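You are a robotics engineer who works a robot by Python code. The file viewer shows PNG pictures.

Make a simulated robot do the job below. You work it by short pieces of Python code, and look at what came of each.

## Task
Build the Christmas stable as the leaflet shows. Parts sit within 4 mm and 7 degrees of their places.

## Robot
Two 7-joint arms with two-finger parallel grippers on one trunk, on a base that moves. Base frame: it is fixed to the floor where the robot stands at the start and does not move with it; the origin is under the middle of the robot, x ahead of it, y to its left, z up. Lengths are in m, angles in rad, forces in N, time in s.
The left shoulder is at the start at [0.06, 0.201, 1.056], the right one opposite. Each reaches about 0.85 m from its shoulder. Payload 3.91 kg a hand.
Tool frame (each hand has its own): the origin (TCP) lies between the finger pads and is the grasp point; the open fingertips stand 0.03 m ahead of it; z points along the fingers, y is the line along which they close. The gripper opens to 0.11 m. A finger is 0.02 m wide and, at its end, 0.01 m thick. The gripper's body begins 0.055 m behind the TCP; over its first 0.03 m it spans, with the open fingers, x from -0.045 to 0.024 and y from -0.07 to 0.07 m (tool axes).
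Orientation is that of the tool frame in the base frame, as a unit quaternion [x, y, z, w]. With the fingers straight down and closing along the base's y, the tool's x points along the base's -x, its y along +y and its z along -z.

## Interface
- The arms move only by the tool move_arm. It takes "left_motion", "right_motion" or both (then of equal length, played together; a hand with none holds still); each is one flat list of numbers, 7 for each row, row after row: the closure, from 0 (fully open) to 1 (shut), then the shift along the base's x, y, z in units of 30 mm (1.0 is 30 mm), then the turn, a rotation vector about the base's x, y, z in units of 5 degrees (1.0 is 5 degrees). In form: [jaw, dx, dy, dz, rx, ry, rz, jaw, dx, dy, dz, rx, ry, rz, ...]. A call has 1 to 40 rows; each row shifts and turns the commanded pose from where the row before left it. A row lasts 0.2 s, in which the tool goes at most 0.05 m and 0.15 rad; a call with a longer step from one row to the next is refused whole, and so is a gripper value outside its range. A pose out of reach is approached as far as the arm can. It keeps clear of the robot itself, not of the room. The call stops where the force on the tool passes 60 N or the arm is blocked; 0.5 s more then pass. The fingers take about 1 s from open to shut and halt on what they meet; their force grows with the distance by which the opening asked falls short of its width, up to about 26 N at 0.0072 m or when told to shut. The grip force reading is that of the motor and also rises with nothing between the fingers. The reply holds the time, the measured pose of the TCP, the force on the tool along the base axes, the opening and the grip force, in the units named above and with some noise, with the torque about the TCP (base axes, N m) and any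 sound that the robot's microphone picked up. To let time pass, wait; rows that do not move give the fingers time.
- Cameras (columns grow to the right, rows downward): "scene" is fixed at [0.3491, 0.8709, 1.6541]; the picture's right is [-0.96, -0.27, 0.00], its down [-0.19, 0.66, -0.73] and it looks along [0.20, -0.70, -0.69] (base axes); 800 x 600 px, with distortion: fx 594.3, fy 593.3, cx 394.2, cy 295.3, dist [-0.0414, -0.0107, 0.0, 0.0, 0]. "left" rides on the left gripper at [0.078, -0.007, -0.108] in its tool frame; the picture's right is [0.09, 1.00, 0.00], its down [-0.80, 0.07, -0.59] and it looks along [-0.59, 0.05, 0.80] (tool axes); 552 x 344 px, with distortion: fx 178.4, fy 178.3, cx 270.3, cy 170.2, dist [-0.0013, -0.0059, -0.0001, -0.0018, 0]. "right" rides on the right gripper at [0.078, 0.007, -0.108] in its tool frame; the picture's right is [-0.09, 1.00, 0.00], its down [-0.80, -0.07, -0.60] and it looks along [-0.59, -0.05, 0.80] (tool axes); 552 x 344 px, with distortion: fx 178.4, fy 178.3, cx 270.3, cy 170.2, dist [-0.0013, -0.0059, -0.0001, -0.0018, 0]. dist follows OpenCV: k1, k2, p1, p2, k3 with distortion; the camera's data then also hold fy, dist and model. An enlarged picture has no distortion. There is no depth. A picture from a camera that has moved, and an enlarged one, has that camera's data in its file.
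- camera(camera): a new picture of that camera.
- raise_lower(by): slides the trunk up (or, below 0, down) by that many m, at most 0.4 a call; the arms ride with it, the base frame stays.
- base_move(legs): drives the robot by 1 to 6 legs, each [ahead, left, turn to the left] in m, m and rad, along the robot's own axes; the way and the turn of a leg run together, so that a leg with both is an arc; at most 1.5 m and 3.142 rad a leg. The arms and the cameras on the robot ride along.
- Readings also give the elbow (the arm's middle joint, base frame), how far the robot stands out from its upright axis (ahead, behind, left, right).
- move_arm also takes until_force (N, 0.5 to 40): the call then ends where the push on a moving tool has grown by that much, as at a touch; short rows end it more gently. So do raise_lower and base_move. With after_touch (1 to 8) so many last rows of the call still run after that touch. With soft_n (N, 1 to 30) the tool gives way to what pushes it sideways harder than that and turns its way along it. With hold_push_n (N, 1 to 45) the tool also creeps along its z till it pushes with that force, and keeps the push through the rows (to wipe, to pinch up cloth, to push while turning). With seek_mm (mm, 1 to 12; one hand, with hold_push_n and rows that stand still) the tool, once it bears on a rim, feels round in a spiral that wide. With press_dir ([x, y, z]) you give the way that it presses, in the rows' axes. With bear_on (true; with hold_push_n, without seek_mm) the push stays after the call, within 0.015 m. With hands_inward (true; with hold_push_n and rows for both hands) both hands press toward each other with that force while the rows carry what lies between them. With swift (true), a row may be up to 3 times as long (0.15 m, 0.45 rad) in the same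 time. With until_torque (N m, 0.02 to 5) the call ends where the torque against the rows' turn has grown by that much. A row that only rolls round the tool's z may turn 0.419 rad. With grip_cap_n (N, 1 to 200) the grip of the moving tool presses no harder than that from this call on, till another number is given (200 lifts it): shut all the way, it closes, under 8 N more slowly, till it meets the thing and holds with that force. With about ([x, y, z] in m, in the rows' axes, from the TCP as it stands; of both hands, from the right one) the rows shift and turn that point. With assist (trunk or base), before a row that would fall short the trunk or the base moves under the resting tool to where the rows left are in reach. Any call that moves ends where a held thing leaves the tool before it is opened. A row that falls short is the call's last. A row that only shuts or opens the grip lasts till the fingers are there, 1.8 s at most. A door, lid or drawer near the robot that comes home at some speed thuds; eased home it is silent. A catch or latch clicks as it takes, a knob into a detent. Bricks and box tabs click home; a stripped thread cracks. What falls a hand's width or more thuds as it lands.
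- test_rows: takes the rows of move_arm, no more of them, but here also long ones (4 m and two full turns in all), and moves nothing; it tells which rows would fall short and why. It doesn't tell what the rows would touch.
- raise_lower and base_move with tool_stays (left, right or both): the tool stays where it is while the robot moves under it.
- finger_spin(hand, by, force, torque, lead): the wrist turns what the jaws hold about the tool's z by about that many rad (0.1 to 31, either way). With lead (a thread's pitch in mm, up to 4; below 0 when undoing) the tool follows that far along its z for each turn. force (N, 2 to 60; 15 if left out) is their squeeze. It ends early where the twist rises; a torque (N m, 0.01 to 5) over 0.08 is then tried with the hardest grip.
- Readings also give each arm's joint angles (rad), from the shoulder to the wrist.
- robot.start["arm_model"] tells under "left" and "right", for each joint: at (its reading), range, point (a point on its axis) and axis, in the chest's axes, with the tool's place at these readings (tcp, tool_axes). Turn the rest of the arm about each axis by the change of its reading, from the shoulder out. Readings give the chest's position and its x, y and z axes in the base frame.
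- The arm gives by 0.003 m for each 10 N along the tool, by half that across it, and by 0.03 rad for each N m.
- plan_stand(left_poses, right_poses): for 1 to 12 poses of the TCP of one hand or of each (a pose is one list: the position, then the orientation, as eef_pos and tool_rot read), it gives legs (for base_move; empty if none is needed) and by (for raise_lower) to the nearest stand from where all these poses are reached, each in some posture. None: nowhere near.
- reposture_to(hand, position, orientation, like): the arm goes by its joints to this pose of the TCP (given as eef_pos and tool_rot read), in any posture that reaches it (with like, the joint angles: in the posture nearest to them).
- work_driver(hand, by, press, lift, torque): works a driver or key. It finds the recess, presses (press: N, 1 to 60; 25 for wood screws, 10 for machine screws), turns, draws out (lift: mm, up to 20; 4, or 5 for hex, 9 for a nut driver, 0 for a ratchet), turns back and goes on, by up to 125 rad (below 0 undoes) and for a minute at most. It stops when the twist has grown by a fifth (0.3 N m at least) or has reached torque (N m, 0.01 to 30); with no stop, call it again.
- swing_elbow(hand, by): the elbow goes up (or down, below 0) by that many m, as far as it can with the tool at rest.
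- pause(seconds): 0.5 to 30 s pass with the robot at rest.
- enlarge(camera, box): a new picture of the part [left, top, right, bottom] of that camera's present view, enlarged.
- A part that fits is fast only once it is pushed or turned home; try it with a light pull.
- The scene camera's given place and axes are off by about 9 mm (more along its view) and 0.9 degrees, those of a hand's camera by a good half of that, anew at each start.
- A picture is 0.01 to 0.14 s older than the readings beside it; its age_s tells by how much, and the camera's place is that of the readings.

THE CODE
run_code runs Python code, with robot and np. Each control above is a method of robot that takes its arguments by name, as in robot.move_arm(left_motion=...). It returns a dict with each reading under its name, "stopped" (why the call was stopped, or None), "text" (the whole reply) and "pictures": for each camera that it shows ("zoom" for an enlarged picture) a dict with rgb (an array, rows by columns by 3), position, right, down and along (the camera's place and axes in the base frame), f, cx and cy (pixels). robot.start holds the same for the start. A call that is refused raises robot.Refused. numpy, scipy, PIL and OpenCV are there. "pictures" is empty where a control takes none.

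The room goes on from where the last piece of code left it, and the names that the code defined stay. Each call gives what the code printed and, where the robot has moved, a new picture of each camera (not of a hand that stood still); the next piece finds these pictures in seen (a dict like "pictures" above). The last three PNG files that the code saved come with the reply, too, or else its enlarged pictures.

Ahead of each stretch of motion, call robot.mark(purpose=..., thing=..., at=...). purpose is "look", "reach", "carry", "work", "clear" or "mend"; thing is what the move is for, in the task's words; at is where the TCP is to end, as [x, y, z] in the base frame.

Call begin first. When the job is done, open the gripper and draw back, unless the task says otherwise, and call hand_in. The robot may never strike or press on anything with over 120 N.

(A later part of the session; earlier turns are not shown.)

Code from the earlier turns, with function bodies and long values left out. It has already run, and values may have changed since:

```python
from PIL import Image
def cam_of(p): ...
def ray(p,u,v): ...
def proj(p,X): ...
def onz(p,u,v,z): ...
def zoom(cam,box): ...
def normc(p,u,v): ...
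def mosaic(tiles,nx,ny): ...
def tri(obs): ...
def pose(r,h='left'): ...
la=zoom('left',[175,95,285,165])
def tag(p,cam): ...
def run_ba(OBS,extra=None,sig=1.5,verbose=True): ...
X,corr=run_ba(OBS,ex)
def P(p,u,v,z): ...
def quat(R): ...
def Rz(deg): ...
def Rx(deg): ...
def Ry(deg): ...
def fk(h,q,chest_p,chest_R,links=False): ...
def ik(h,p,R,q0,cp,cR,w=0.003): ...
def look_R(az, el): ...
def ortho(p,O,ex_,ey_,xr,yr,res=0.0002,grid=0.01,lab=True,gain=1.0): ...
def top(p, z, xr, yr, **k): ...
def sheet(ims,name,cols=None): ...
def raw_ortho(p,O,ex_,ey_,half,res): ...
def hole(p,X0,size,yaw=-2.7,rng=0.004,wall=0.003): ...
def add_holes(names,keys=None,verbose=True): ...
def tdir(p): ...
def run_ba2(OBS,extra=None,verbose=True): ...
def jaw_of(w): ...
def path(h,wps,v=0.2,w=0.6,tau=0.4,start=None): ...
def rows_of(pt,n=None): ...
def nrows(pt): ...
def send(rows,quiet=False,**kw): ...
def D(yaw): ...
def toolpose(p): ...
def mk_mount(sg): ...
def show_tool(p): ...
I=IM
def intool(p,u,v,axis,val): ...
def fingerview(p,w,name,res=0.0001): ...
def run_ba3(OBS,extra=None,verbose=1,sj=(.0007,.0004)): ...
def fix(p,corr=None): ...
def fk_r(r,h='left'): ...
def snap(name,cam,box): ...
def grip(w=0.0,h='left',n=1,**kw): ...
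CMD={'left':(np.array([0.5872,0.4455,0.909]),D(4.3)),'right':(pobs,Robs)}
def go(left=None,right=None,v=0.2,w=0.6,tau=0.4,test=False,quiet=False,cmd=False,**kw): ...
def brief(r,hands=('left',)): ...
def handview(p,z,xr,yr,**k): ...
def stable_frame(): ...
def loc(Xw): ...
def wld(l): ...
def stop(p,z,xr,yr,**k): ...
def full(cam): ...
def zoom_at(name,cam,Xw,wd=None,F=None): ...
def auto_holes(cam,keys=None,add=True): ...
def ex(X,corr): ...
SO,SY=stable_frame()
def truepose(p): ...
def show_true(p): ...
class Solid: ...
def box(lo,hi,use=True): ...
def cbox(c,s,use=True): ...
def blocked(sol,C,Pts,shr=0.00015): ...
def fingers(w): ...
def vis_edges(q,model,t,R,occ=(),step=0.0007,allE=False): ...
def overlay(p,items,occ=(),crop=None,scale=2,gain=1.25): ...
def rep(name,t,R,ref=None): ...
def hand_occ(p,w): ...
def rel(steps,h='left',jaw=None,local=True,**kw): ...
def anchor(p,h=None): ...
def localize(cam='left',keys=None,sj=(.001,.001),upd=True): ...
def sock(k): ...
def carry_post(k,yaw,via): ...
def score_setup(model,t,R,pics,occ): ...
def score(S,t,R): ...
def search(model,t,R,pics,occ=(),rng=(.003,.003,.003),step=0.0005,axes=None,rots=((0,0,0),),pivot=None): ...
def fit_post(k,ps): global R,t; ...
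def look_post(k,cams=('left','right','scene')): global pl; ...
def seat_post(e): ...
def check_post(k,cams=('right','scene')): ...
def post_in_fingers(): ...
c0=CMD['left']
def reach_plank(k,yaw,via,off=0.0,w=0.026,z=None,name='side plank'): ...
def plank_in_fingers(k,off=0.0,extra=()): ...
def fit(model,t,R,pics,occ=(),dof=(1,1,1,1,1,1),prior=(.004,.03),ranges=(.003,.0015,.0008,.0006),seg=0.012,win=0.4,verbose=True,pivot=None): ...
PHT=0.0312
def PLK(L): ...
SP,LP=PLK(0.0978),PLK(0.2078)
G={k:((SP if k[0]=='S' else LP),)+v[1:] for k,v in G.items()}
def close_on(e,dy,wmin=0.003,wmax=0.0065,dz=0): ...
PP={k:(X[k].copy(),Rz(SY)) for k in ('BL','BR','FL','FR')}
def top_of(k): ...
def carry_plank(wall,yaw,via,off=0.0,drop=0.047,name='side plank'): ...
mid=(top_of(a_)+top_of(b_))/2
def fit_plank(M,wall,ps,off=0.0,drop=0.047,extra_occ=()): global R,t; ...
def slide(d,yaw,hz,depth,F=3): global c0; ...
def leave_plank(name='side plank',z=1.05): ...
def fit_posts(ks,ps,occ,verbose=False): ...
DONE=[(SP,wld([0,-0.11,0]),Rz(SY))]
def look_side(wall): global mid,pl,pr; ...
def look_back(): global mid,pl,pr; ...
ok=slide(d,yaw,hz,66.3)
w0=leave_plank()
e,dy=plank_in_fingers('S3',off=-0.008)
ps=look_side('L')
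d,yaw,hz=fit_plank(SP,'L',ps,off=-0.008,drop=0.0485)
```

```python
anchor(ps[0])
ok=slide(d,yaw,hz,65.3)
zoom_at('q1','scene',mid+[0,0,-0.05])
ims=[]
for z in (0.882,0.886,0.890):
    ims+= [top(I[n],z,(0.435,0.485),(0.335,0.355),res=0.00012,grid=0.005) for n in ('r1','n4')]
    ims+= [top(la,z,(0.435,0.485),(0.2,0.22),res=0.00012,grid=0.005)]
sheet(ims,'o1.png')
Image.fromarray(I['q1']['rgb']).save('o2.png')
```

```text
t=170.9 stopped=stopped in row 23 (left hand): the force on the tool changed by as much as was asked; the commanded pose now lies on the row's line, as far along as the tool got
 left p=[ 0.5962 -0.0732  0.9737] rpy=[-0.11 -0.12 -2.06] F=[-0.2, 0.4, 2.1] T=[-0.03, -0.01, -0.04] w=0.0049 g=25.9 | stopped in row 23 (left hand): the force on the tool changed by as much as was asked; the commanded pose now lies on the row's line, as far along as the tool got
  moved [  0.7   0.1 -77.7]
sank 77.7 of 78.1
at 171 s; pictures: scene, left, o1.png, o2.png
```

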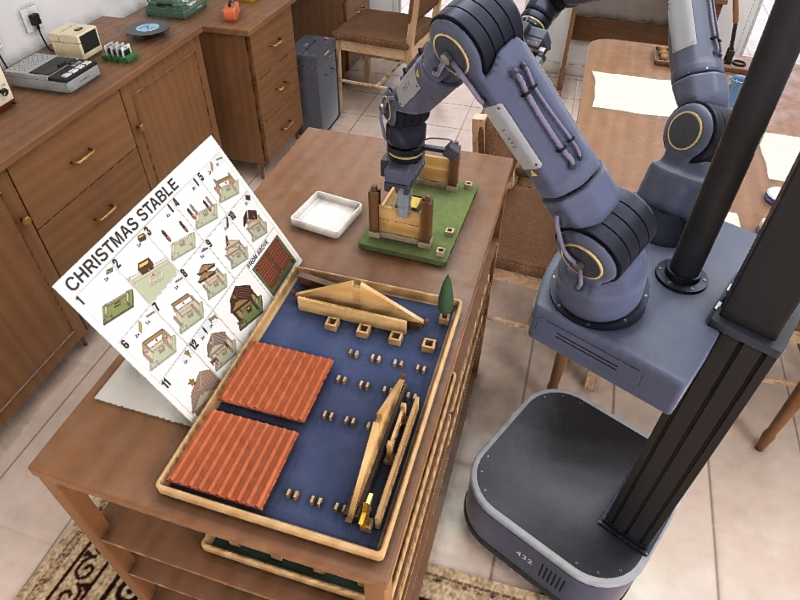

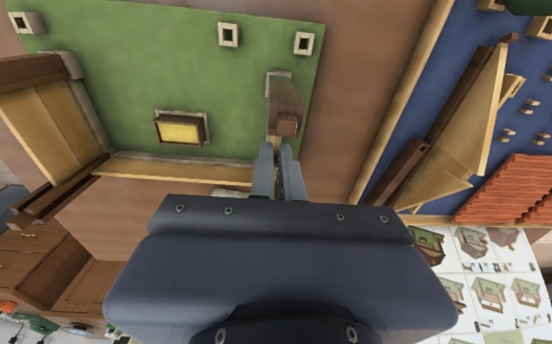

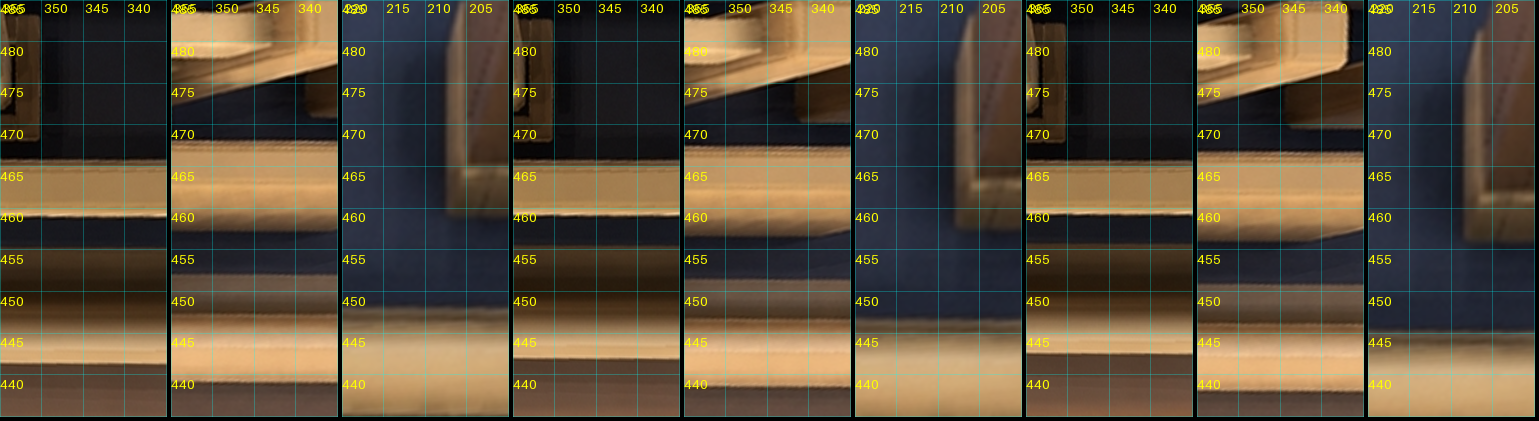

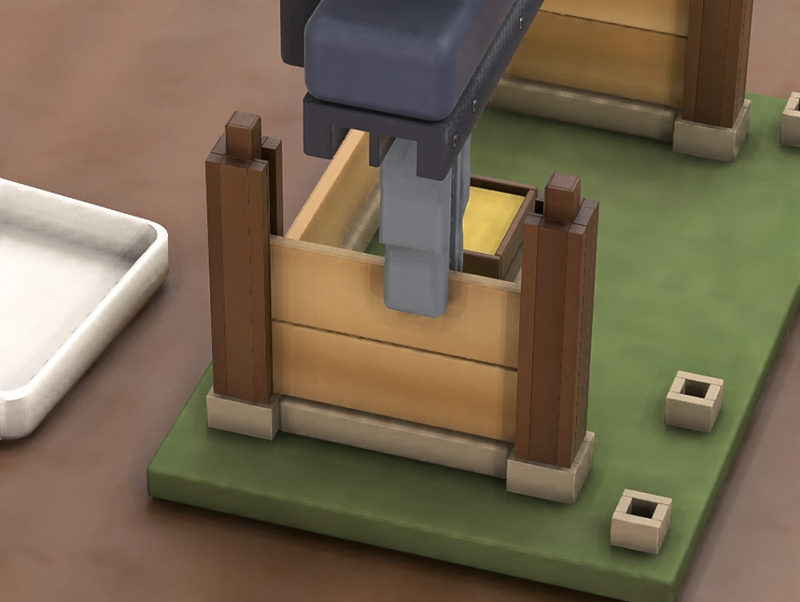

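```python
DONE.append((SP,wld([0,0.11,0.032]),Rz(SY)))
w0=leave_plank()
r=reach_plank('L1',-90.25,[w0,([0.55,0.15,1.058],D(-40)),([0.468,0.44,1.03],D(-90.25))],off=0.032,w=0.018,z=0.9165,name='back plank')
e,dy=plank_in_fingers('L1',off=0.032)
snap('r8','left',[280,0,372,58]); snap('r9','left',[380,20,552,190])
```

```text
t=176.6 stopped=None
 left p=[0.4628 0.4593 0.9176] rpy=[ -0.08  -0.08 -90.16] F=[0.5, -0.2, -0.2] T=[0.0, -0.01, -0.01] w=0.0177 g=0.1
fit n [20, 15] med mm [0.13, 0.18] sd [0.22 0.17 0.93 2.72]
offset [  0.4  -0.7 -49.6] in tool [-0.6  0.5 49.6] yaw -0.13
at 177 s; pictures: scene, left, o1.png
```

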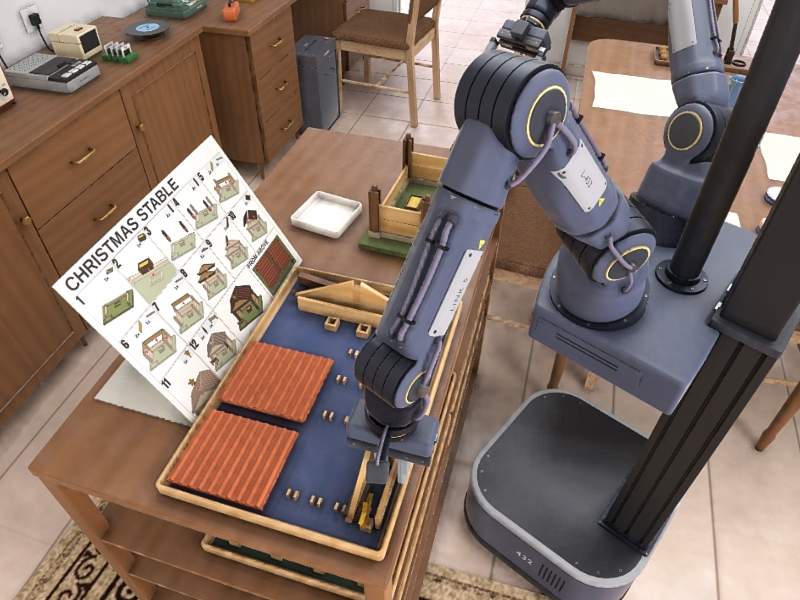

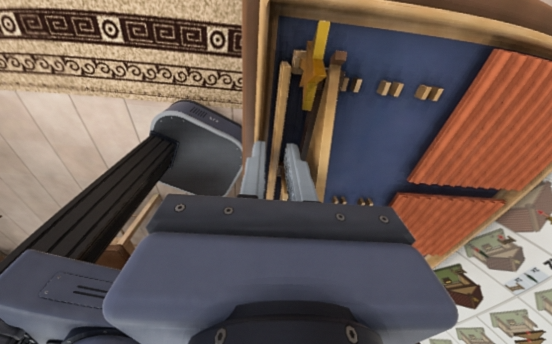

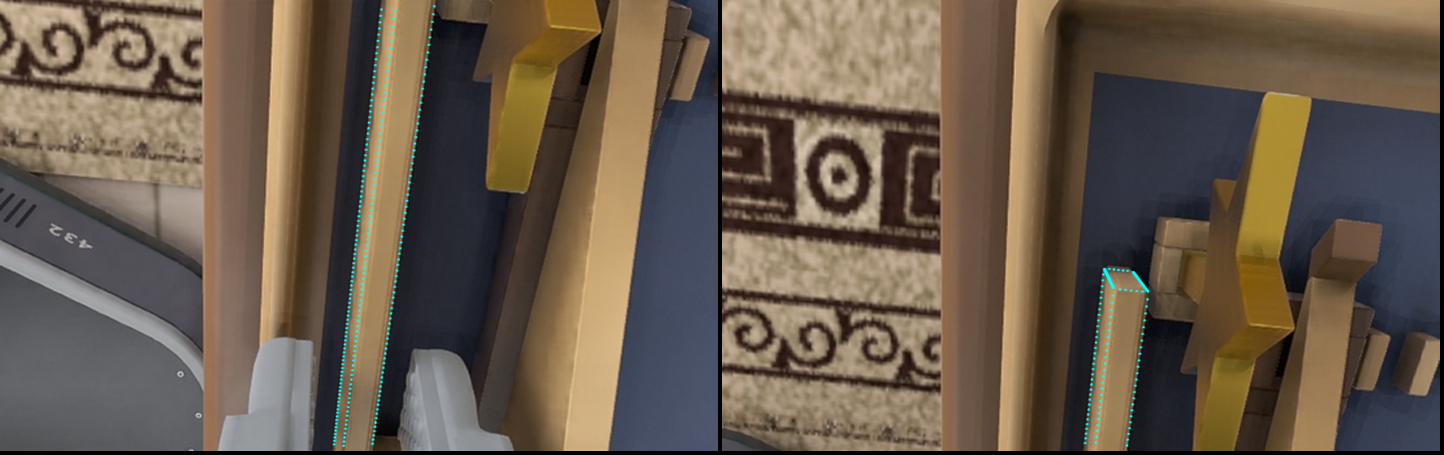

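```python
r=close_on(e*[1,0,1],dy)
r=carry_plank('B',SY-90,[([0.4635,0.4595,1.025],None),([0.58,0.2,1.085],None),([0.655,-0.11,1.085],D(SY-90))],off=-0.0326,drop=0.051,name='back plank')
ps=look_back(); d,yaw,hz=fit_plank(LP,'B',ps,off=-0.0326,drop=0.0505)
```

```text
t=178.1 stopped=None
 left p=[0.4622 0.4613 0.9176] rpy=[ -0.16  -0.   -90.16] F=[-0.5, 0.4, 1.1] T=[-0.03, 0.03, -0.01] w=0.005 g=25.5 | meanF [[0.11, 0.05, 0.15]]
t=184.0 stopped=None
 left p=[ 0.6548 -0.1549  1.0541] rpy=[  0.07   0.41 -92.75] F=[-0.1, 0.3, -0.4] T=[0.02, -0.02, -0.01] w=0.0049 g=26.1
f1 [-1.19  0.4 ] [9.  8.9] 0.95; f2 [-1.13  0.13] [9.  8.9] 0.96; tr [-1.06 -0.3 ] [8.8 8.7] 0.96; 
left jit [-0.41 -0.28 -0.28  0.67 -0.25 -0.84] res 0.5
f1 [-0.12  0.2 ] [8.7 8.5] 0.93; f2 [-0.09 -0.1 ] [8.8 8.4] 0.94; tr [-0.01  0.1 ] [8.7 8.6] 0.95; 
right jit [ 0.03 -0.   -0.61  0.12 -0.24 -0.28] res 0.4
true tool [ 0.6568 -0.1534  1.0532] local [ 55.83  31.74 162.97] [  0.13   0.38 -90.43]
BR foot [  55.01 -110.32   -0.64] top [  55.03 -110.29   97.36] rpy [-0.02  0.01  0.02]
BL foot [ 55.41 110.14  -0.75] top [ 55.31 110.19  97.25] rpy [-0.03 -0.06 -0.66]
fit n [15, 15, 53, 53, 40] med mm [0.11, 0.15, 0.15, 0.14, 0.42] sd [0.08 0.13 0.08 1.04 2.84 0.77]
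in hand [-34.   -0.3  51.2] gap 210.49 | end BR [-0.56  0.68 13.88] end BL [-3.26 -1.24 14.53] lean 0.05 => move [-0.27  1.91  0.  ] yaw 0.53
at 184 s; pictures: scene, left, o1.png
```

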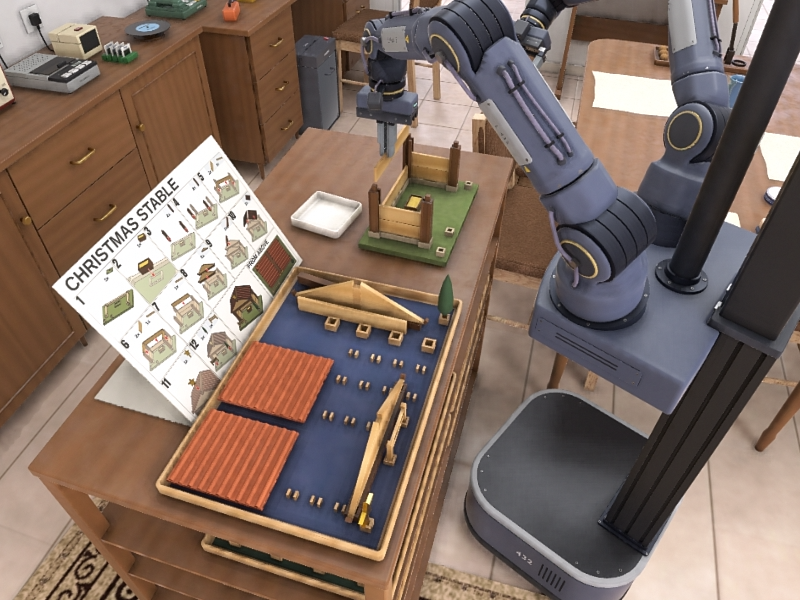

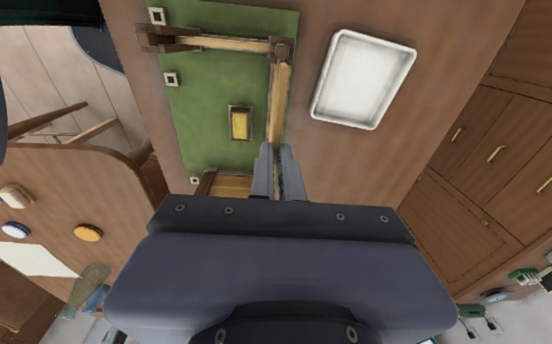

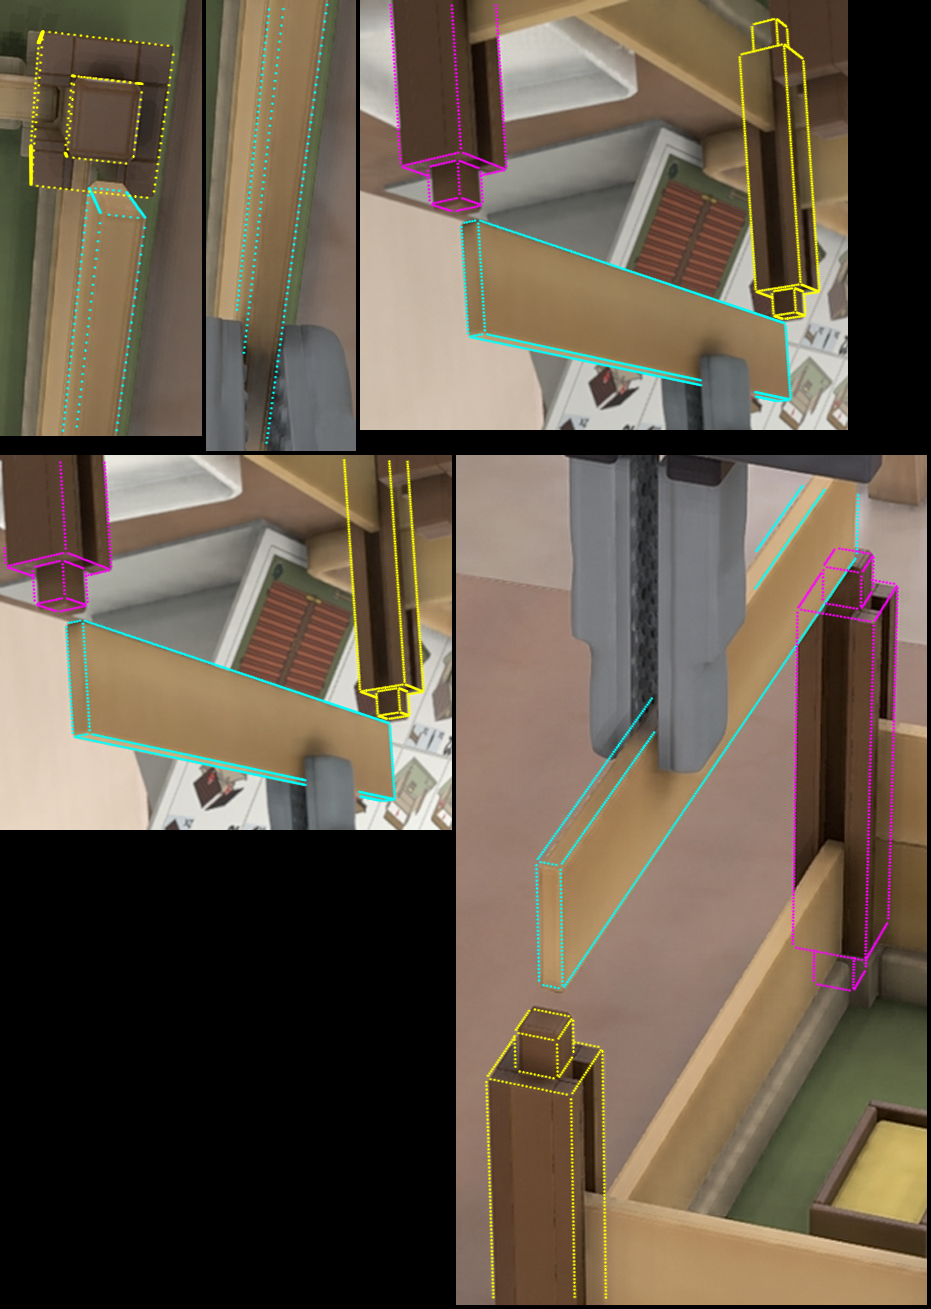

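```python
def PLK(L): return [box([-L/2,-.0028,0],[L/2,.0028,0.0316])]
SP,LP=PLK(0.0978),PLK(0.2082)
G={k:((SP if k[0]=='S' else LP),)+v[1:] for k,v in G.items()}
r=rel([(-0.58,1.55,-1.0,0,0,0.53),(0,0,-0.5),(0,0,-3),(0,0,-3),(0,0,-3)],until_force=3)
ps=look_back(); d,yaw,hz=fit_plank(LP,'B',ps,off=-0.0336,drop=0.0512)
```

```text
t=185.4 stopped=None
 left p=[ 0.6566 -0.1516  1.0425] rpy=[  0.07   0.41 -92.27] F=[-0.3, 0.4, 0.3] T=[-0.01, -0.02, -0.03] w=0.0049 g=25.8
  moved [  1.7   3.4 -11.6]
f1 [0.27 0.5 ] [9.  8.9] 0.96; f2 [0.24 0.17] [9. 9.] 0.96; tr [ 0.39 -0.69] [8.8 8.7] 0.96; 
left jit [-0.04  0.05 -0.44 -0.86 -0.46 -1.24] res 0.4
f1 [-0.07  0.13] [8.8 8.5] 0.93; f2 [-0.04 -0.16] [8.9 8.4] 0.94; tr [-0.    0.05] [8.7 8.6] 0.95; 
right jit [ 0.04 -0.01 -0.56  0.15 -0.3  -0.26] res 0.4
true tool [ 0.6558 -0.1513  1.0419] local [ 54.7   33.82 151.69] [  0.07   0.43 -89.92]
BR foot [  54.93 -110.18   -0.84] top [  54.98 -110.1    97.16] rpy [-0.04  0.03 -0.29]
BL foot [ 55.21 110.19  -0.94] top [ 55.26 110.27  97.06] rpy [-0.05  0.03 -0.44]
fit n [16, 14, 51, 49, 40] med mm [0.14, 0.17, 0.26, 0.21, 0.25] sd [0.09 0.1  0.09 1.19 3.17 0.81]
in hand [-34.1  -0.   51.1] gap 210.37 | end BR [1.11 0.31 2.85] end BL [-1.06  0.35  3.52] lean 0.4 => move [ 0.33 -0.03  0.  ] yaw -0.01
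at 185 s; pictures: scene, left, o1.png
```

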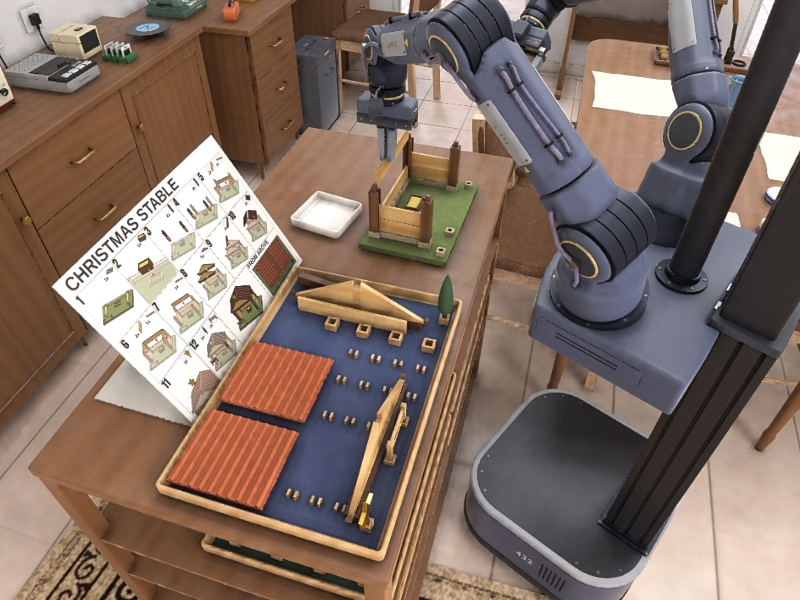

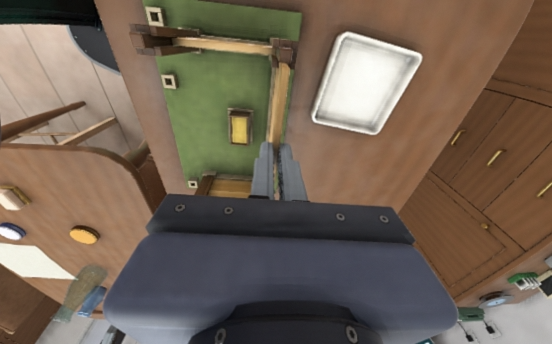

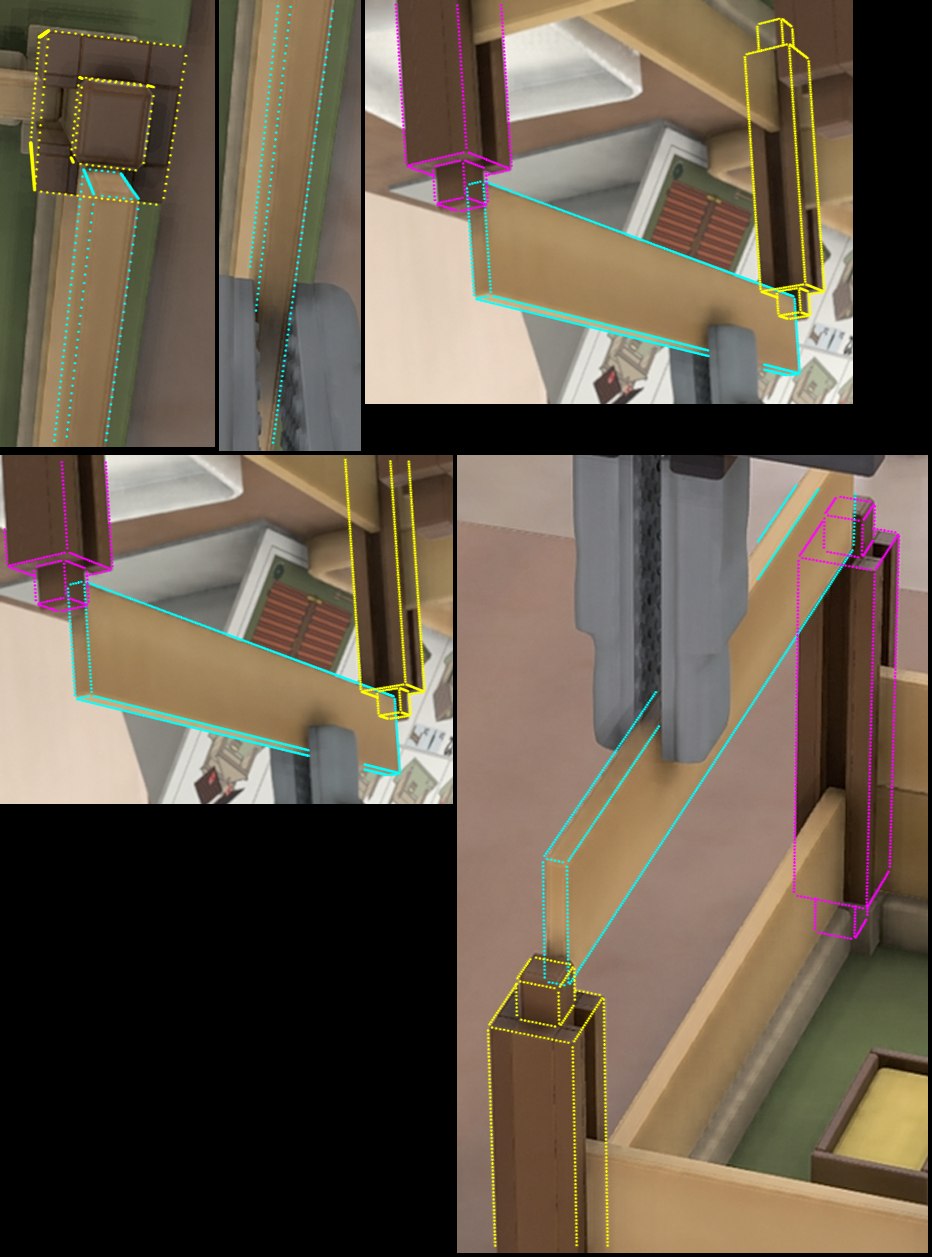

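```python
tt,RR=truepose(ps[0]); pf=ps[-1]
o1=ortho(pf,tt+RR[:,0]*0.01,RR[:,1],RR[:,2],(0.03,-0.03),(-0.06,0.04),res=0.00012,grid=0.005)
anchor(ps[0])
ok=slide(d,0,hz,65.1)
zoom_at('q1','scene',mid+[0,0,-0.05])
o2=ortho(I['n1'],[0,0.154,0],[1,0,0],[0,0,1],(0.76,0.48),(0.96,0.86),res=0.0002,grid=0.01)
o2b=ortho(I['m1'],[0,0.146,0],[1,0,0],[0,0,1],(0.76,0.48),(0.96,0.86),res=0.0002,grid=0.01)
o1.save('o1.png'); sheet([o2,o2b],'o2.png',1)
Image.fromarray(I['q1']['rgb']).save('o3.png')
```

```text
t=190.1 stopped=stopped in row 20 (left hand): the force on the tool changed by as much as was asked; the commanded pose now lies on the row's line, as far along as the tool got
 left p=[ 0.6563 -0.1533  0.9749] rpy=[  0.24   0.09 -92.43] F=[-0.1, -0.4, 1.3] T=[0.02, -0.01, 0.0] w=0.0049 g=25.8 | stopped in row 20 (left hand): the force on the tool changed by as much as was asked; the commanded pose now lies on the row's line, as far along as the tool got
  moved [ -0.2  -1.7 -67.6]
sank 67.6 of 68.3
at 190 s; pictures: scene, left, o1.png, o2.png, o3.png
```

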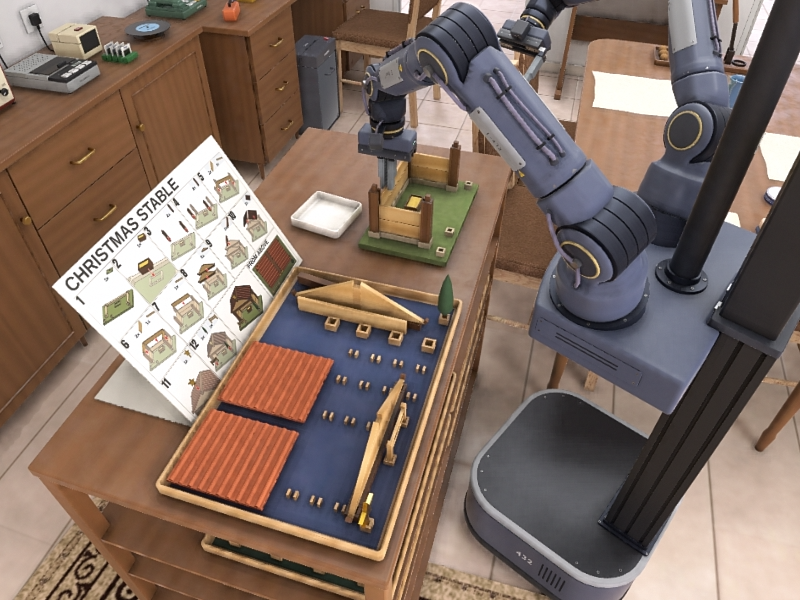

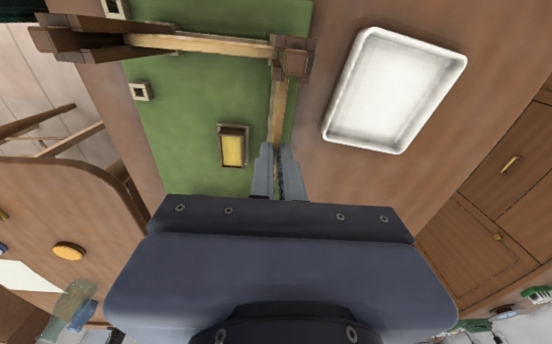

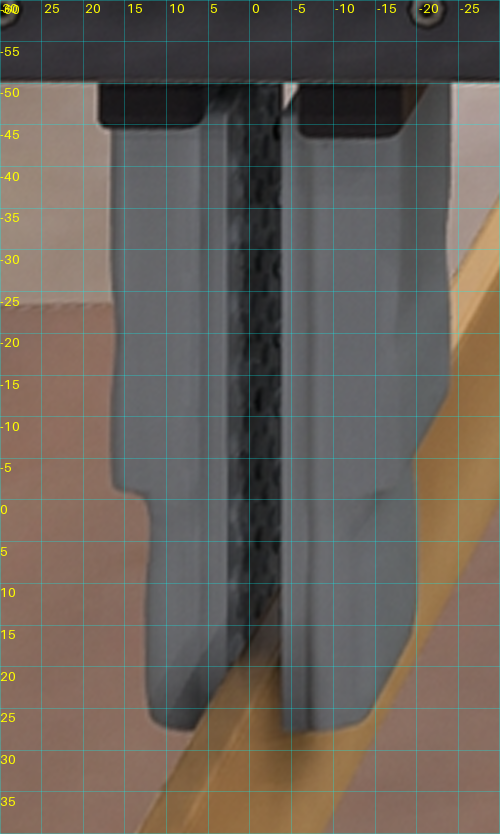

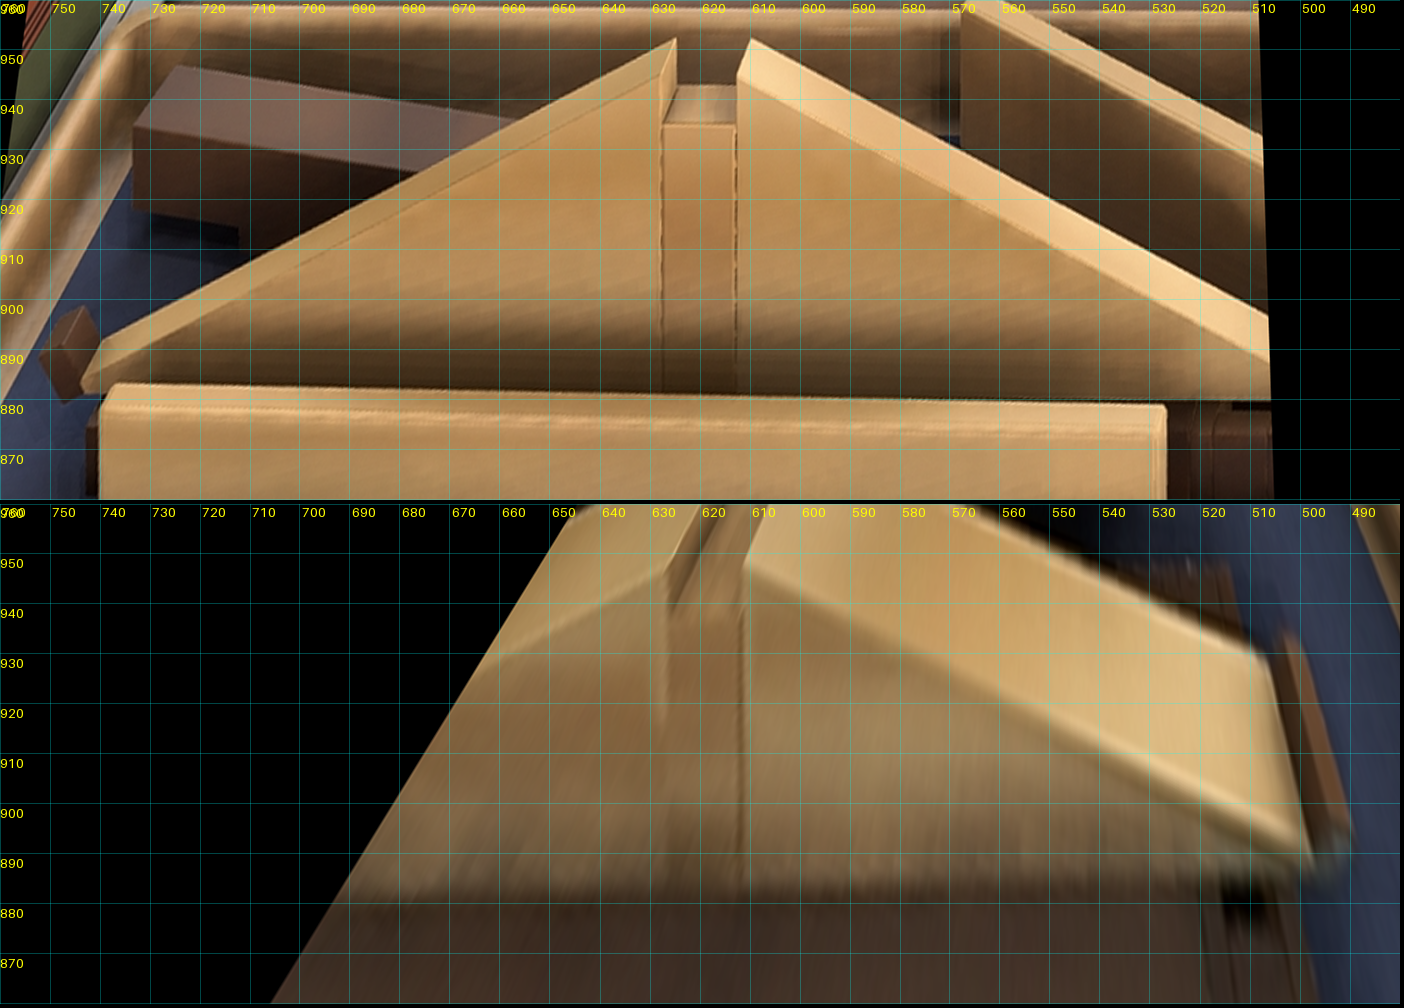

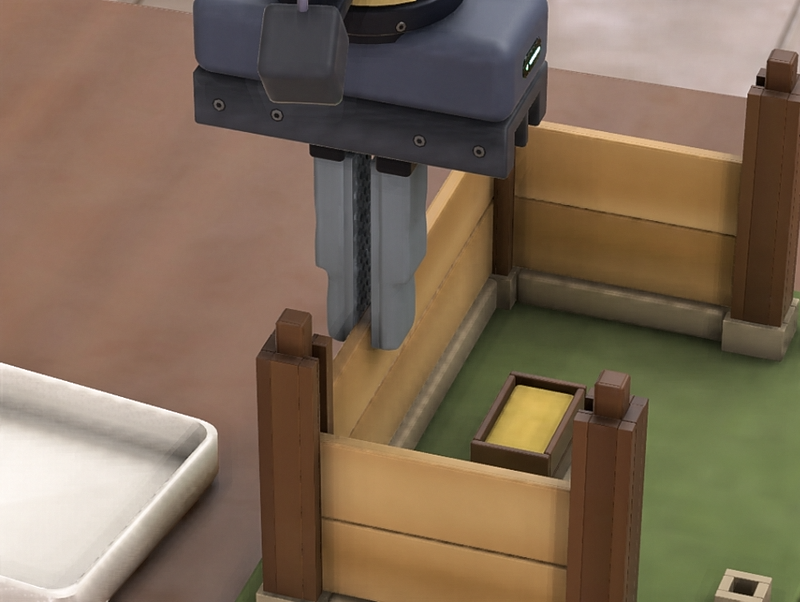

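```python
PH=0.097
POST=[box([-.01,-.01,0],[.01,.01,PH]),box([-.0055,-.0055,-.0135],[.0055,.0055,0]),box([-.005,-.005,PH],[.005,.005,PH+.0105])]
for k in PP: PP[k][0][2]=X[k][2]
DONE.append((LP,wld([0.055,0,0.032]),Rz(SY+90)))
w0=leave_plank('back plank')
r=reach_plank('L3',-1.1,[w0,([0.60,0.03,1.056],D(-30)),([0.552,0.17,1.04],D(-1.1),0.012)],off=-0.076,w=0.012,z=0.948,name='back plank')
e,dy=plank_in_fingers('L3',off=-0.076)
tt,RR=truepose(I['g1'])
snap('g3','left',[225,85,325,148])
top(I['g3'],0.899,(0.51,0.56),(0.135,0.195),res=0.0001,grid=0.005).save('o2.png'); print(tt)
```

```text
t=195.7 stopped=None
 left p=[0.5488 0.173  0.9503] rpy=[ 0.35 -0.23 -1.03] F=[0.5, -0.1, -0.3] T=[-0.02, 0.02, -0.02] w=0.0117 g=0.0
fit n [20, 0] med mm [0.2] sd [0.33 0.39 0.93 4.23]
offset [  1.2  -1.4 -80.1] in tool [-1.1 -1.5 80.1] yaw 0.26
[0.5494 0.1734 0.9478]
at 196 s; pictures: scene, left, o1.png, o2.png
```

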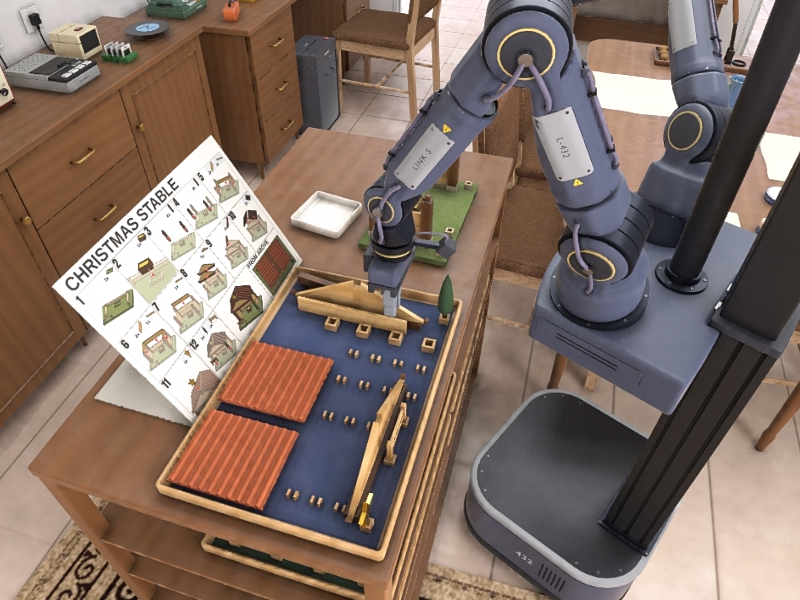

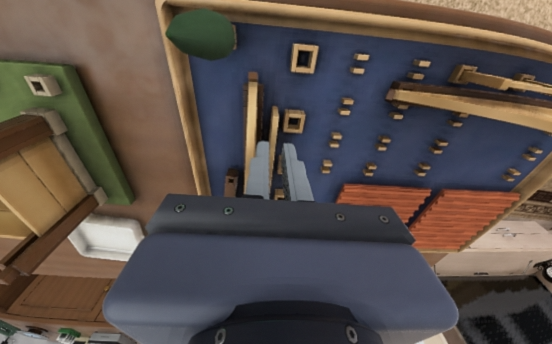

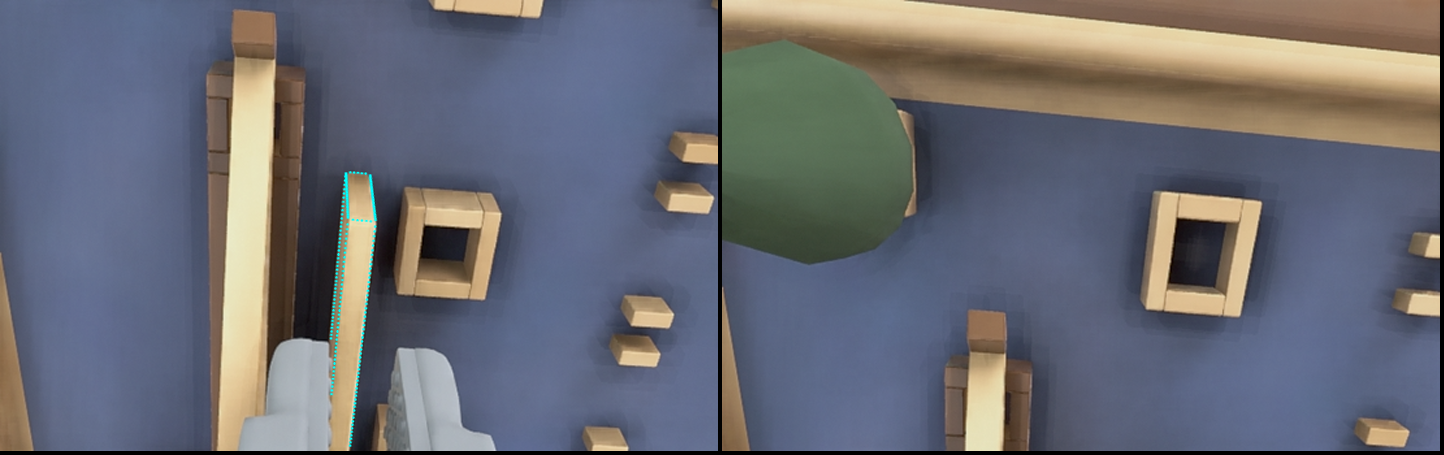

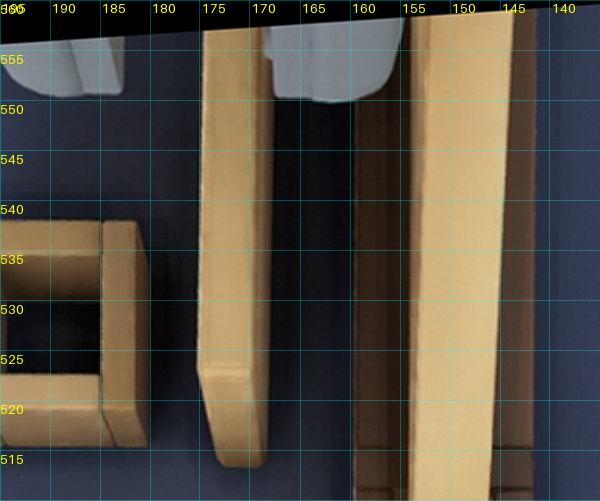

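```python
robot.mark(purpose='reach',thing='back plank',at=[0.5494,0.172,0.916])
r=rel([(0,-1.3,-4)]+[(0,0,-4.6)]*6,local=False,until_force=3)
assert not r['stopped']
e,dy=plank_in_fingers('L3',off=-0.076)
r=close_on(e*[0,1,1],0)
r=carry_plank('B',SY-90,[([0.5494,0.172,1.02],None),([0.575,0.10,1.09],D(-25)),([0.655,-0.07,1.085],D(SY-90))],off=-0.0771,drop=0.050,name='back plank')
ps=look_back(); d,yaw,hz=fit_plank(LP,'B',ps,off=-0.0771,drop=0.050)
```

```text
t=197.6 stopped=None
 left p=[0.5491 0.1716 0.9174] rpy=[ 0.23 -0.23 -1.03] F=[-0.3, -0.3, 1.6] T=[-0.01, -0.03, 0.01] w=0.0117 g=0.0
  moved [  0.3  -1.4 -32.9]
fit n [18, 0] med mm [0.14] sd [0.36 0.41 0.9  4.48]
offset [  0.9  -0.4 -49.9] in tool [-0.7 -0.4 49.9] yaw -0.32
t=198.3 stopped=None
 left p=[0.5494 0.1712 0.9174] rpy=[ 0.35 -0.23 -1.03] F=[-0.9, -0.9, 0.6] T=[0.0, 0.02, 0.01] w=0.0049 g=26.6 | meanF [[0.03, -0.36, 0.04]]
t=203.1 stopped=None
 left p=[ 0.6558 -0.1085  1.052 ] rpy=[  0.09  -0.24 -92.11] F=[-0.7, -0.5, -0.8] T=[0.02, -0.04, -0.01] w=0.0049 g=26.3
f1 [ 1.26 -1.21] [9.  8.9] 0.95; f2 [ 1.32 -1.11] [9.  8.9] 0.93; 
left jit [ 0.19  0.3  -0.31 -1.01  1.14  0.33] res 0.2
f1 [0.01 0.04] [8.8 8.5] 0.93; f2 [ 0.02 -0.22] [8.8 8.4] 0.94; tr [ 0.08 -0.14] [8.7 8.6] 0.95; 
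right jit [-0.02 -0.   -0.57  0.1  -0.11 -0.27] res 0.4
true tool [ 0.6563 -0.1074  1.0509] local [ 53.49  77.69 160.74] [  0.04  -0.22 -89.71]
BR foot [  54.92 -110.21    0.14] top [  54.91 -110.18   97.14] rpy [-0.02 -0.   -0.19]
BL foot [ 55.19 110.18   0.06] top [ 55.14 110.2   97.06] rpy [-0.01 -0.03  0.17]
fit n [14, 10, 55, 56, 33] med mm [0.16, 0.25, 0.26, 0.22, 0.2] sd [0.1  0.18 0.08 1.18 3.4  0.93]
in hand [-77.4  -0.1  51.6] gap 210.38 | end BR [ 1.15  0.91 12.61] end BL [-1.04  1.49 12.14] lean 0.43 => move [ 1.2  -0.06  0.  ] yaw -0.16
at 203 s; pictures: scene, left, o1.png
```

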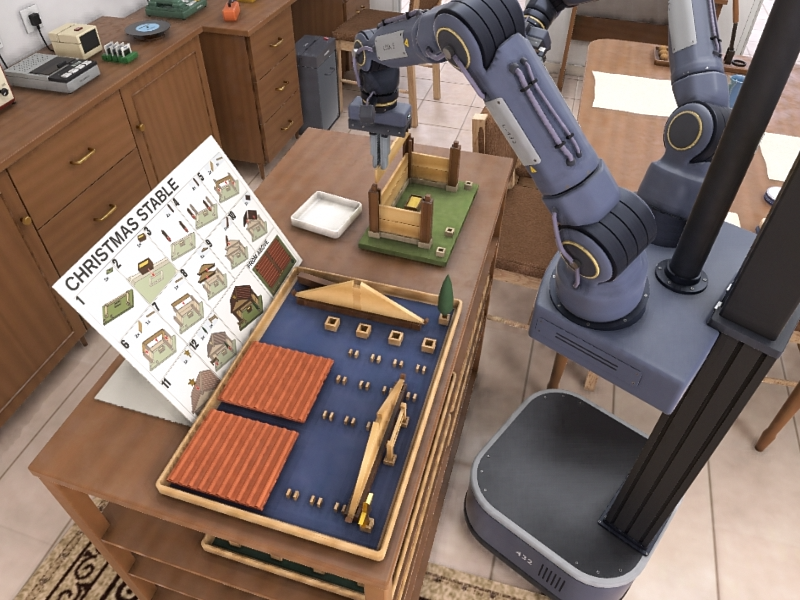

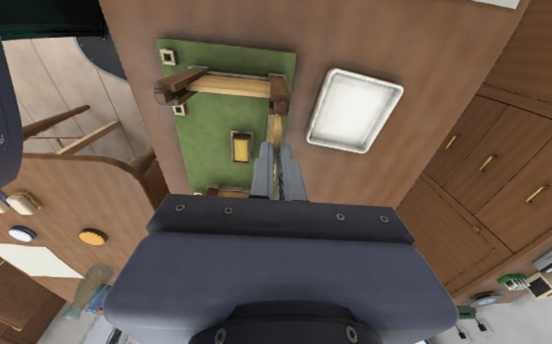

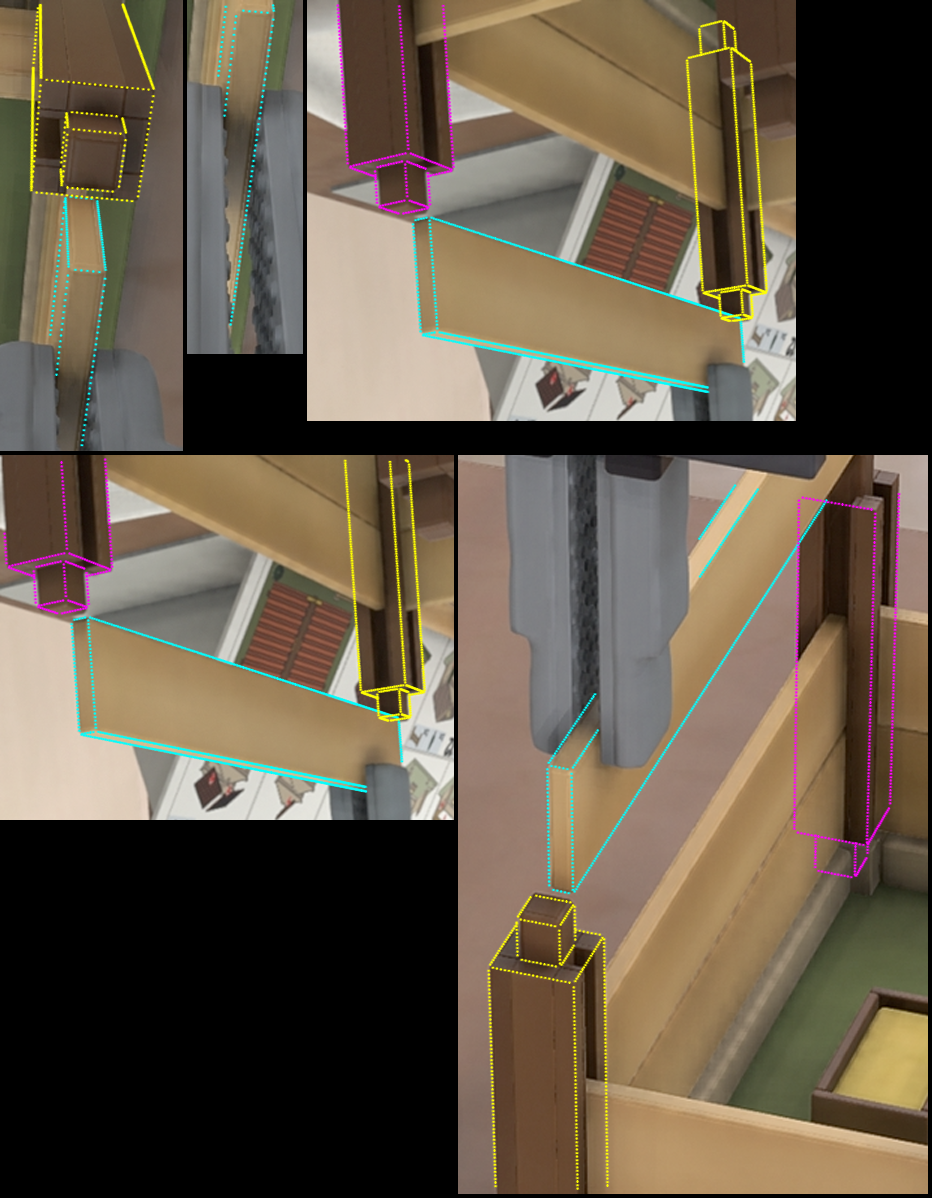

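```python
r=rel([(1.42,0,-0.4,0,0,-0.16),(0,0,-0.4),(0,0,-3),(0,0,-3),(0,0,-2.8)],until_force=2)
ps=look_back(); d,yaw,hz=fit_plank(LP,'B',ps,off=-0.0774,drop=0.0515)
```

```text
t=204.6 stopped=None
 left p=[ 0.6586 -0.1098  1.0432] rpy=[ -0.16  -0.   -92.43] F=[0.1, -0.1, -0.3] T=[0.0, 0.03, 0.01] w=0.0049 g=26.1
  moved [ 2.8 -1.2 -8.8]
f1 [-1.4  0. ] [9.  8.9] 0.95; f2 [-1.37 -0.24] [9.  8.9] 0.91; 
left jit [-0.04 -0.32 -0.12  0.85 -0.09 -0.84] res 0.2
f1 [-0.04  0.21] [8.7 8.5] 0.92; f2 [ 0.01 -0.03] [8.8 8.4] 0.94; tr [0.13 0.21] [8.7 8.6] 0.95; 
right jit [ 0.13  0.03 -0.73 -0.02 -0.3  -0.32] res 0.5
true tool [ 0.6582 -0.1084  1.0414] local [ 55.41  76.72 151.19] [ -0.12   0.05 -90.15]
BR foot [  54.94 -110.27    0.16] top [  54.94 -110.25   97.16] rpy [-0.01 -0.   -0.52]
BL foot [ 55.28 109.87  -0.01] top [ 55.26 109.85  96.99] rpy [ 0.01 -0.01  0.29]
fit n [11, 7, 51, 52, 30] med mm [0.13, 0.2, 0.18, 0.19, 0.28] sd [0.13 0.27 0.1  1.47 3.63 1.24]
in hand [-76.5   0.2  51.5] gap 210.1 | end BR [ 1.4  -0.2   2.16] end BL [-0.5  -0.13  2.88] lean 0.14 => move [-0.16 -0.45  0.  ] yaw -0.02
at 205 s; pictures: scene, left, o1.png
```

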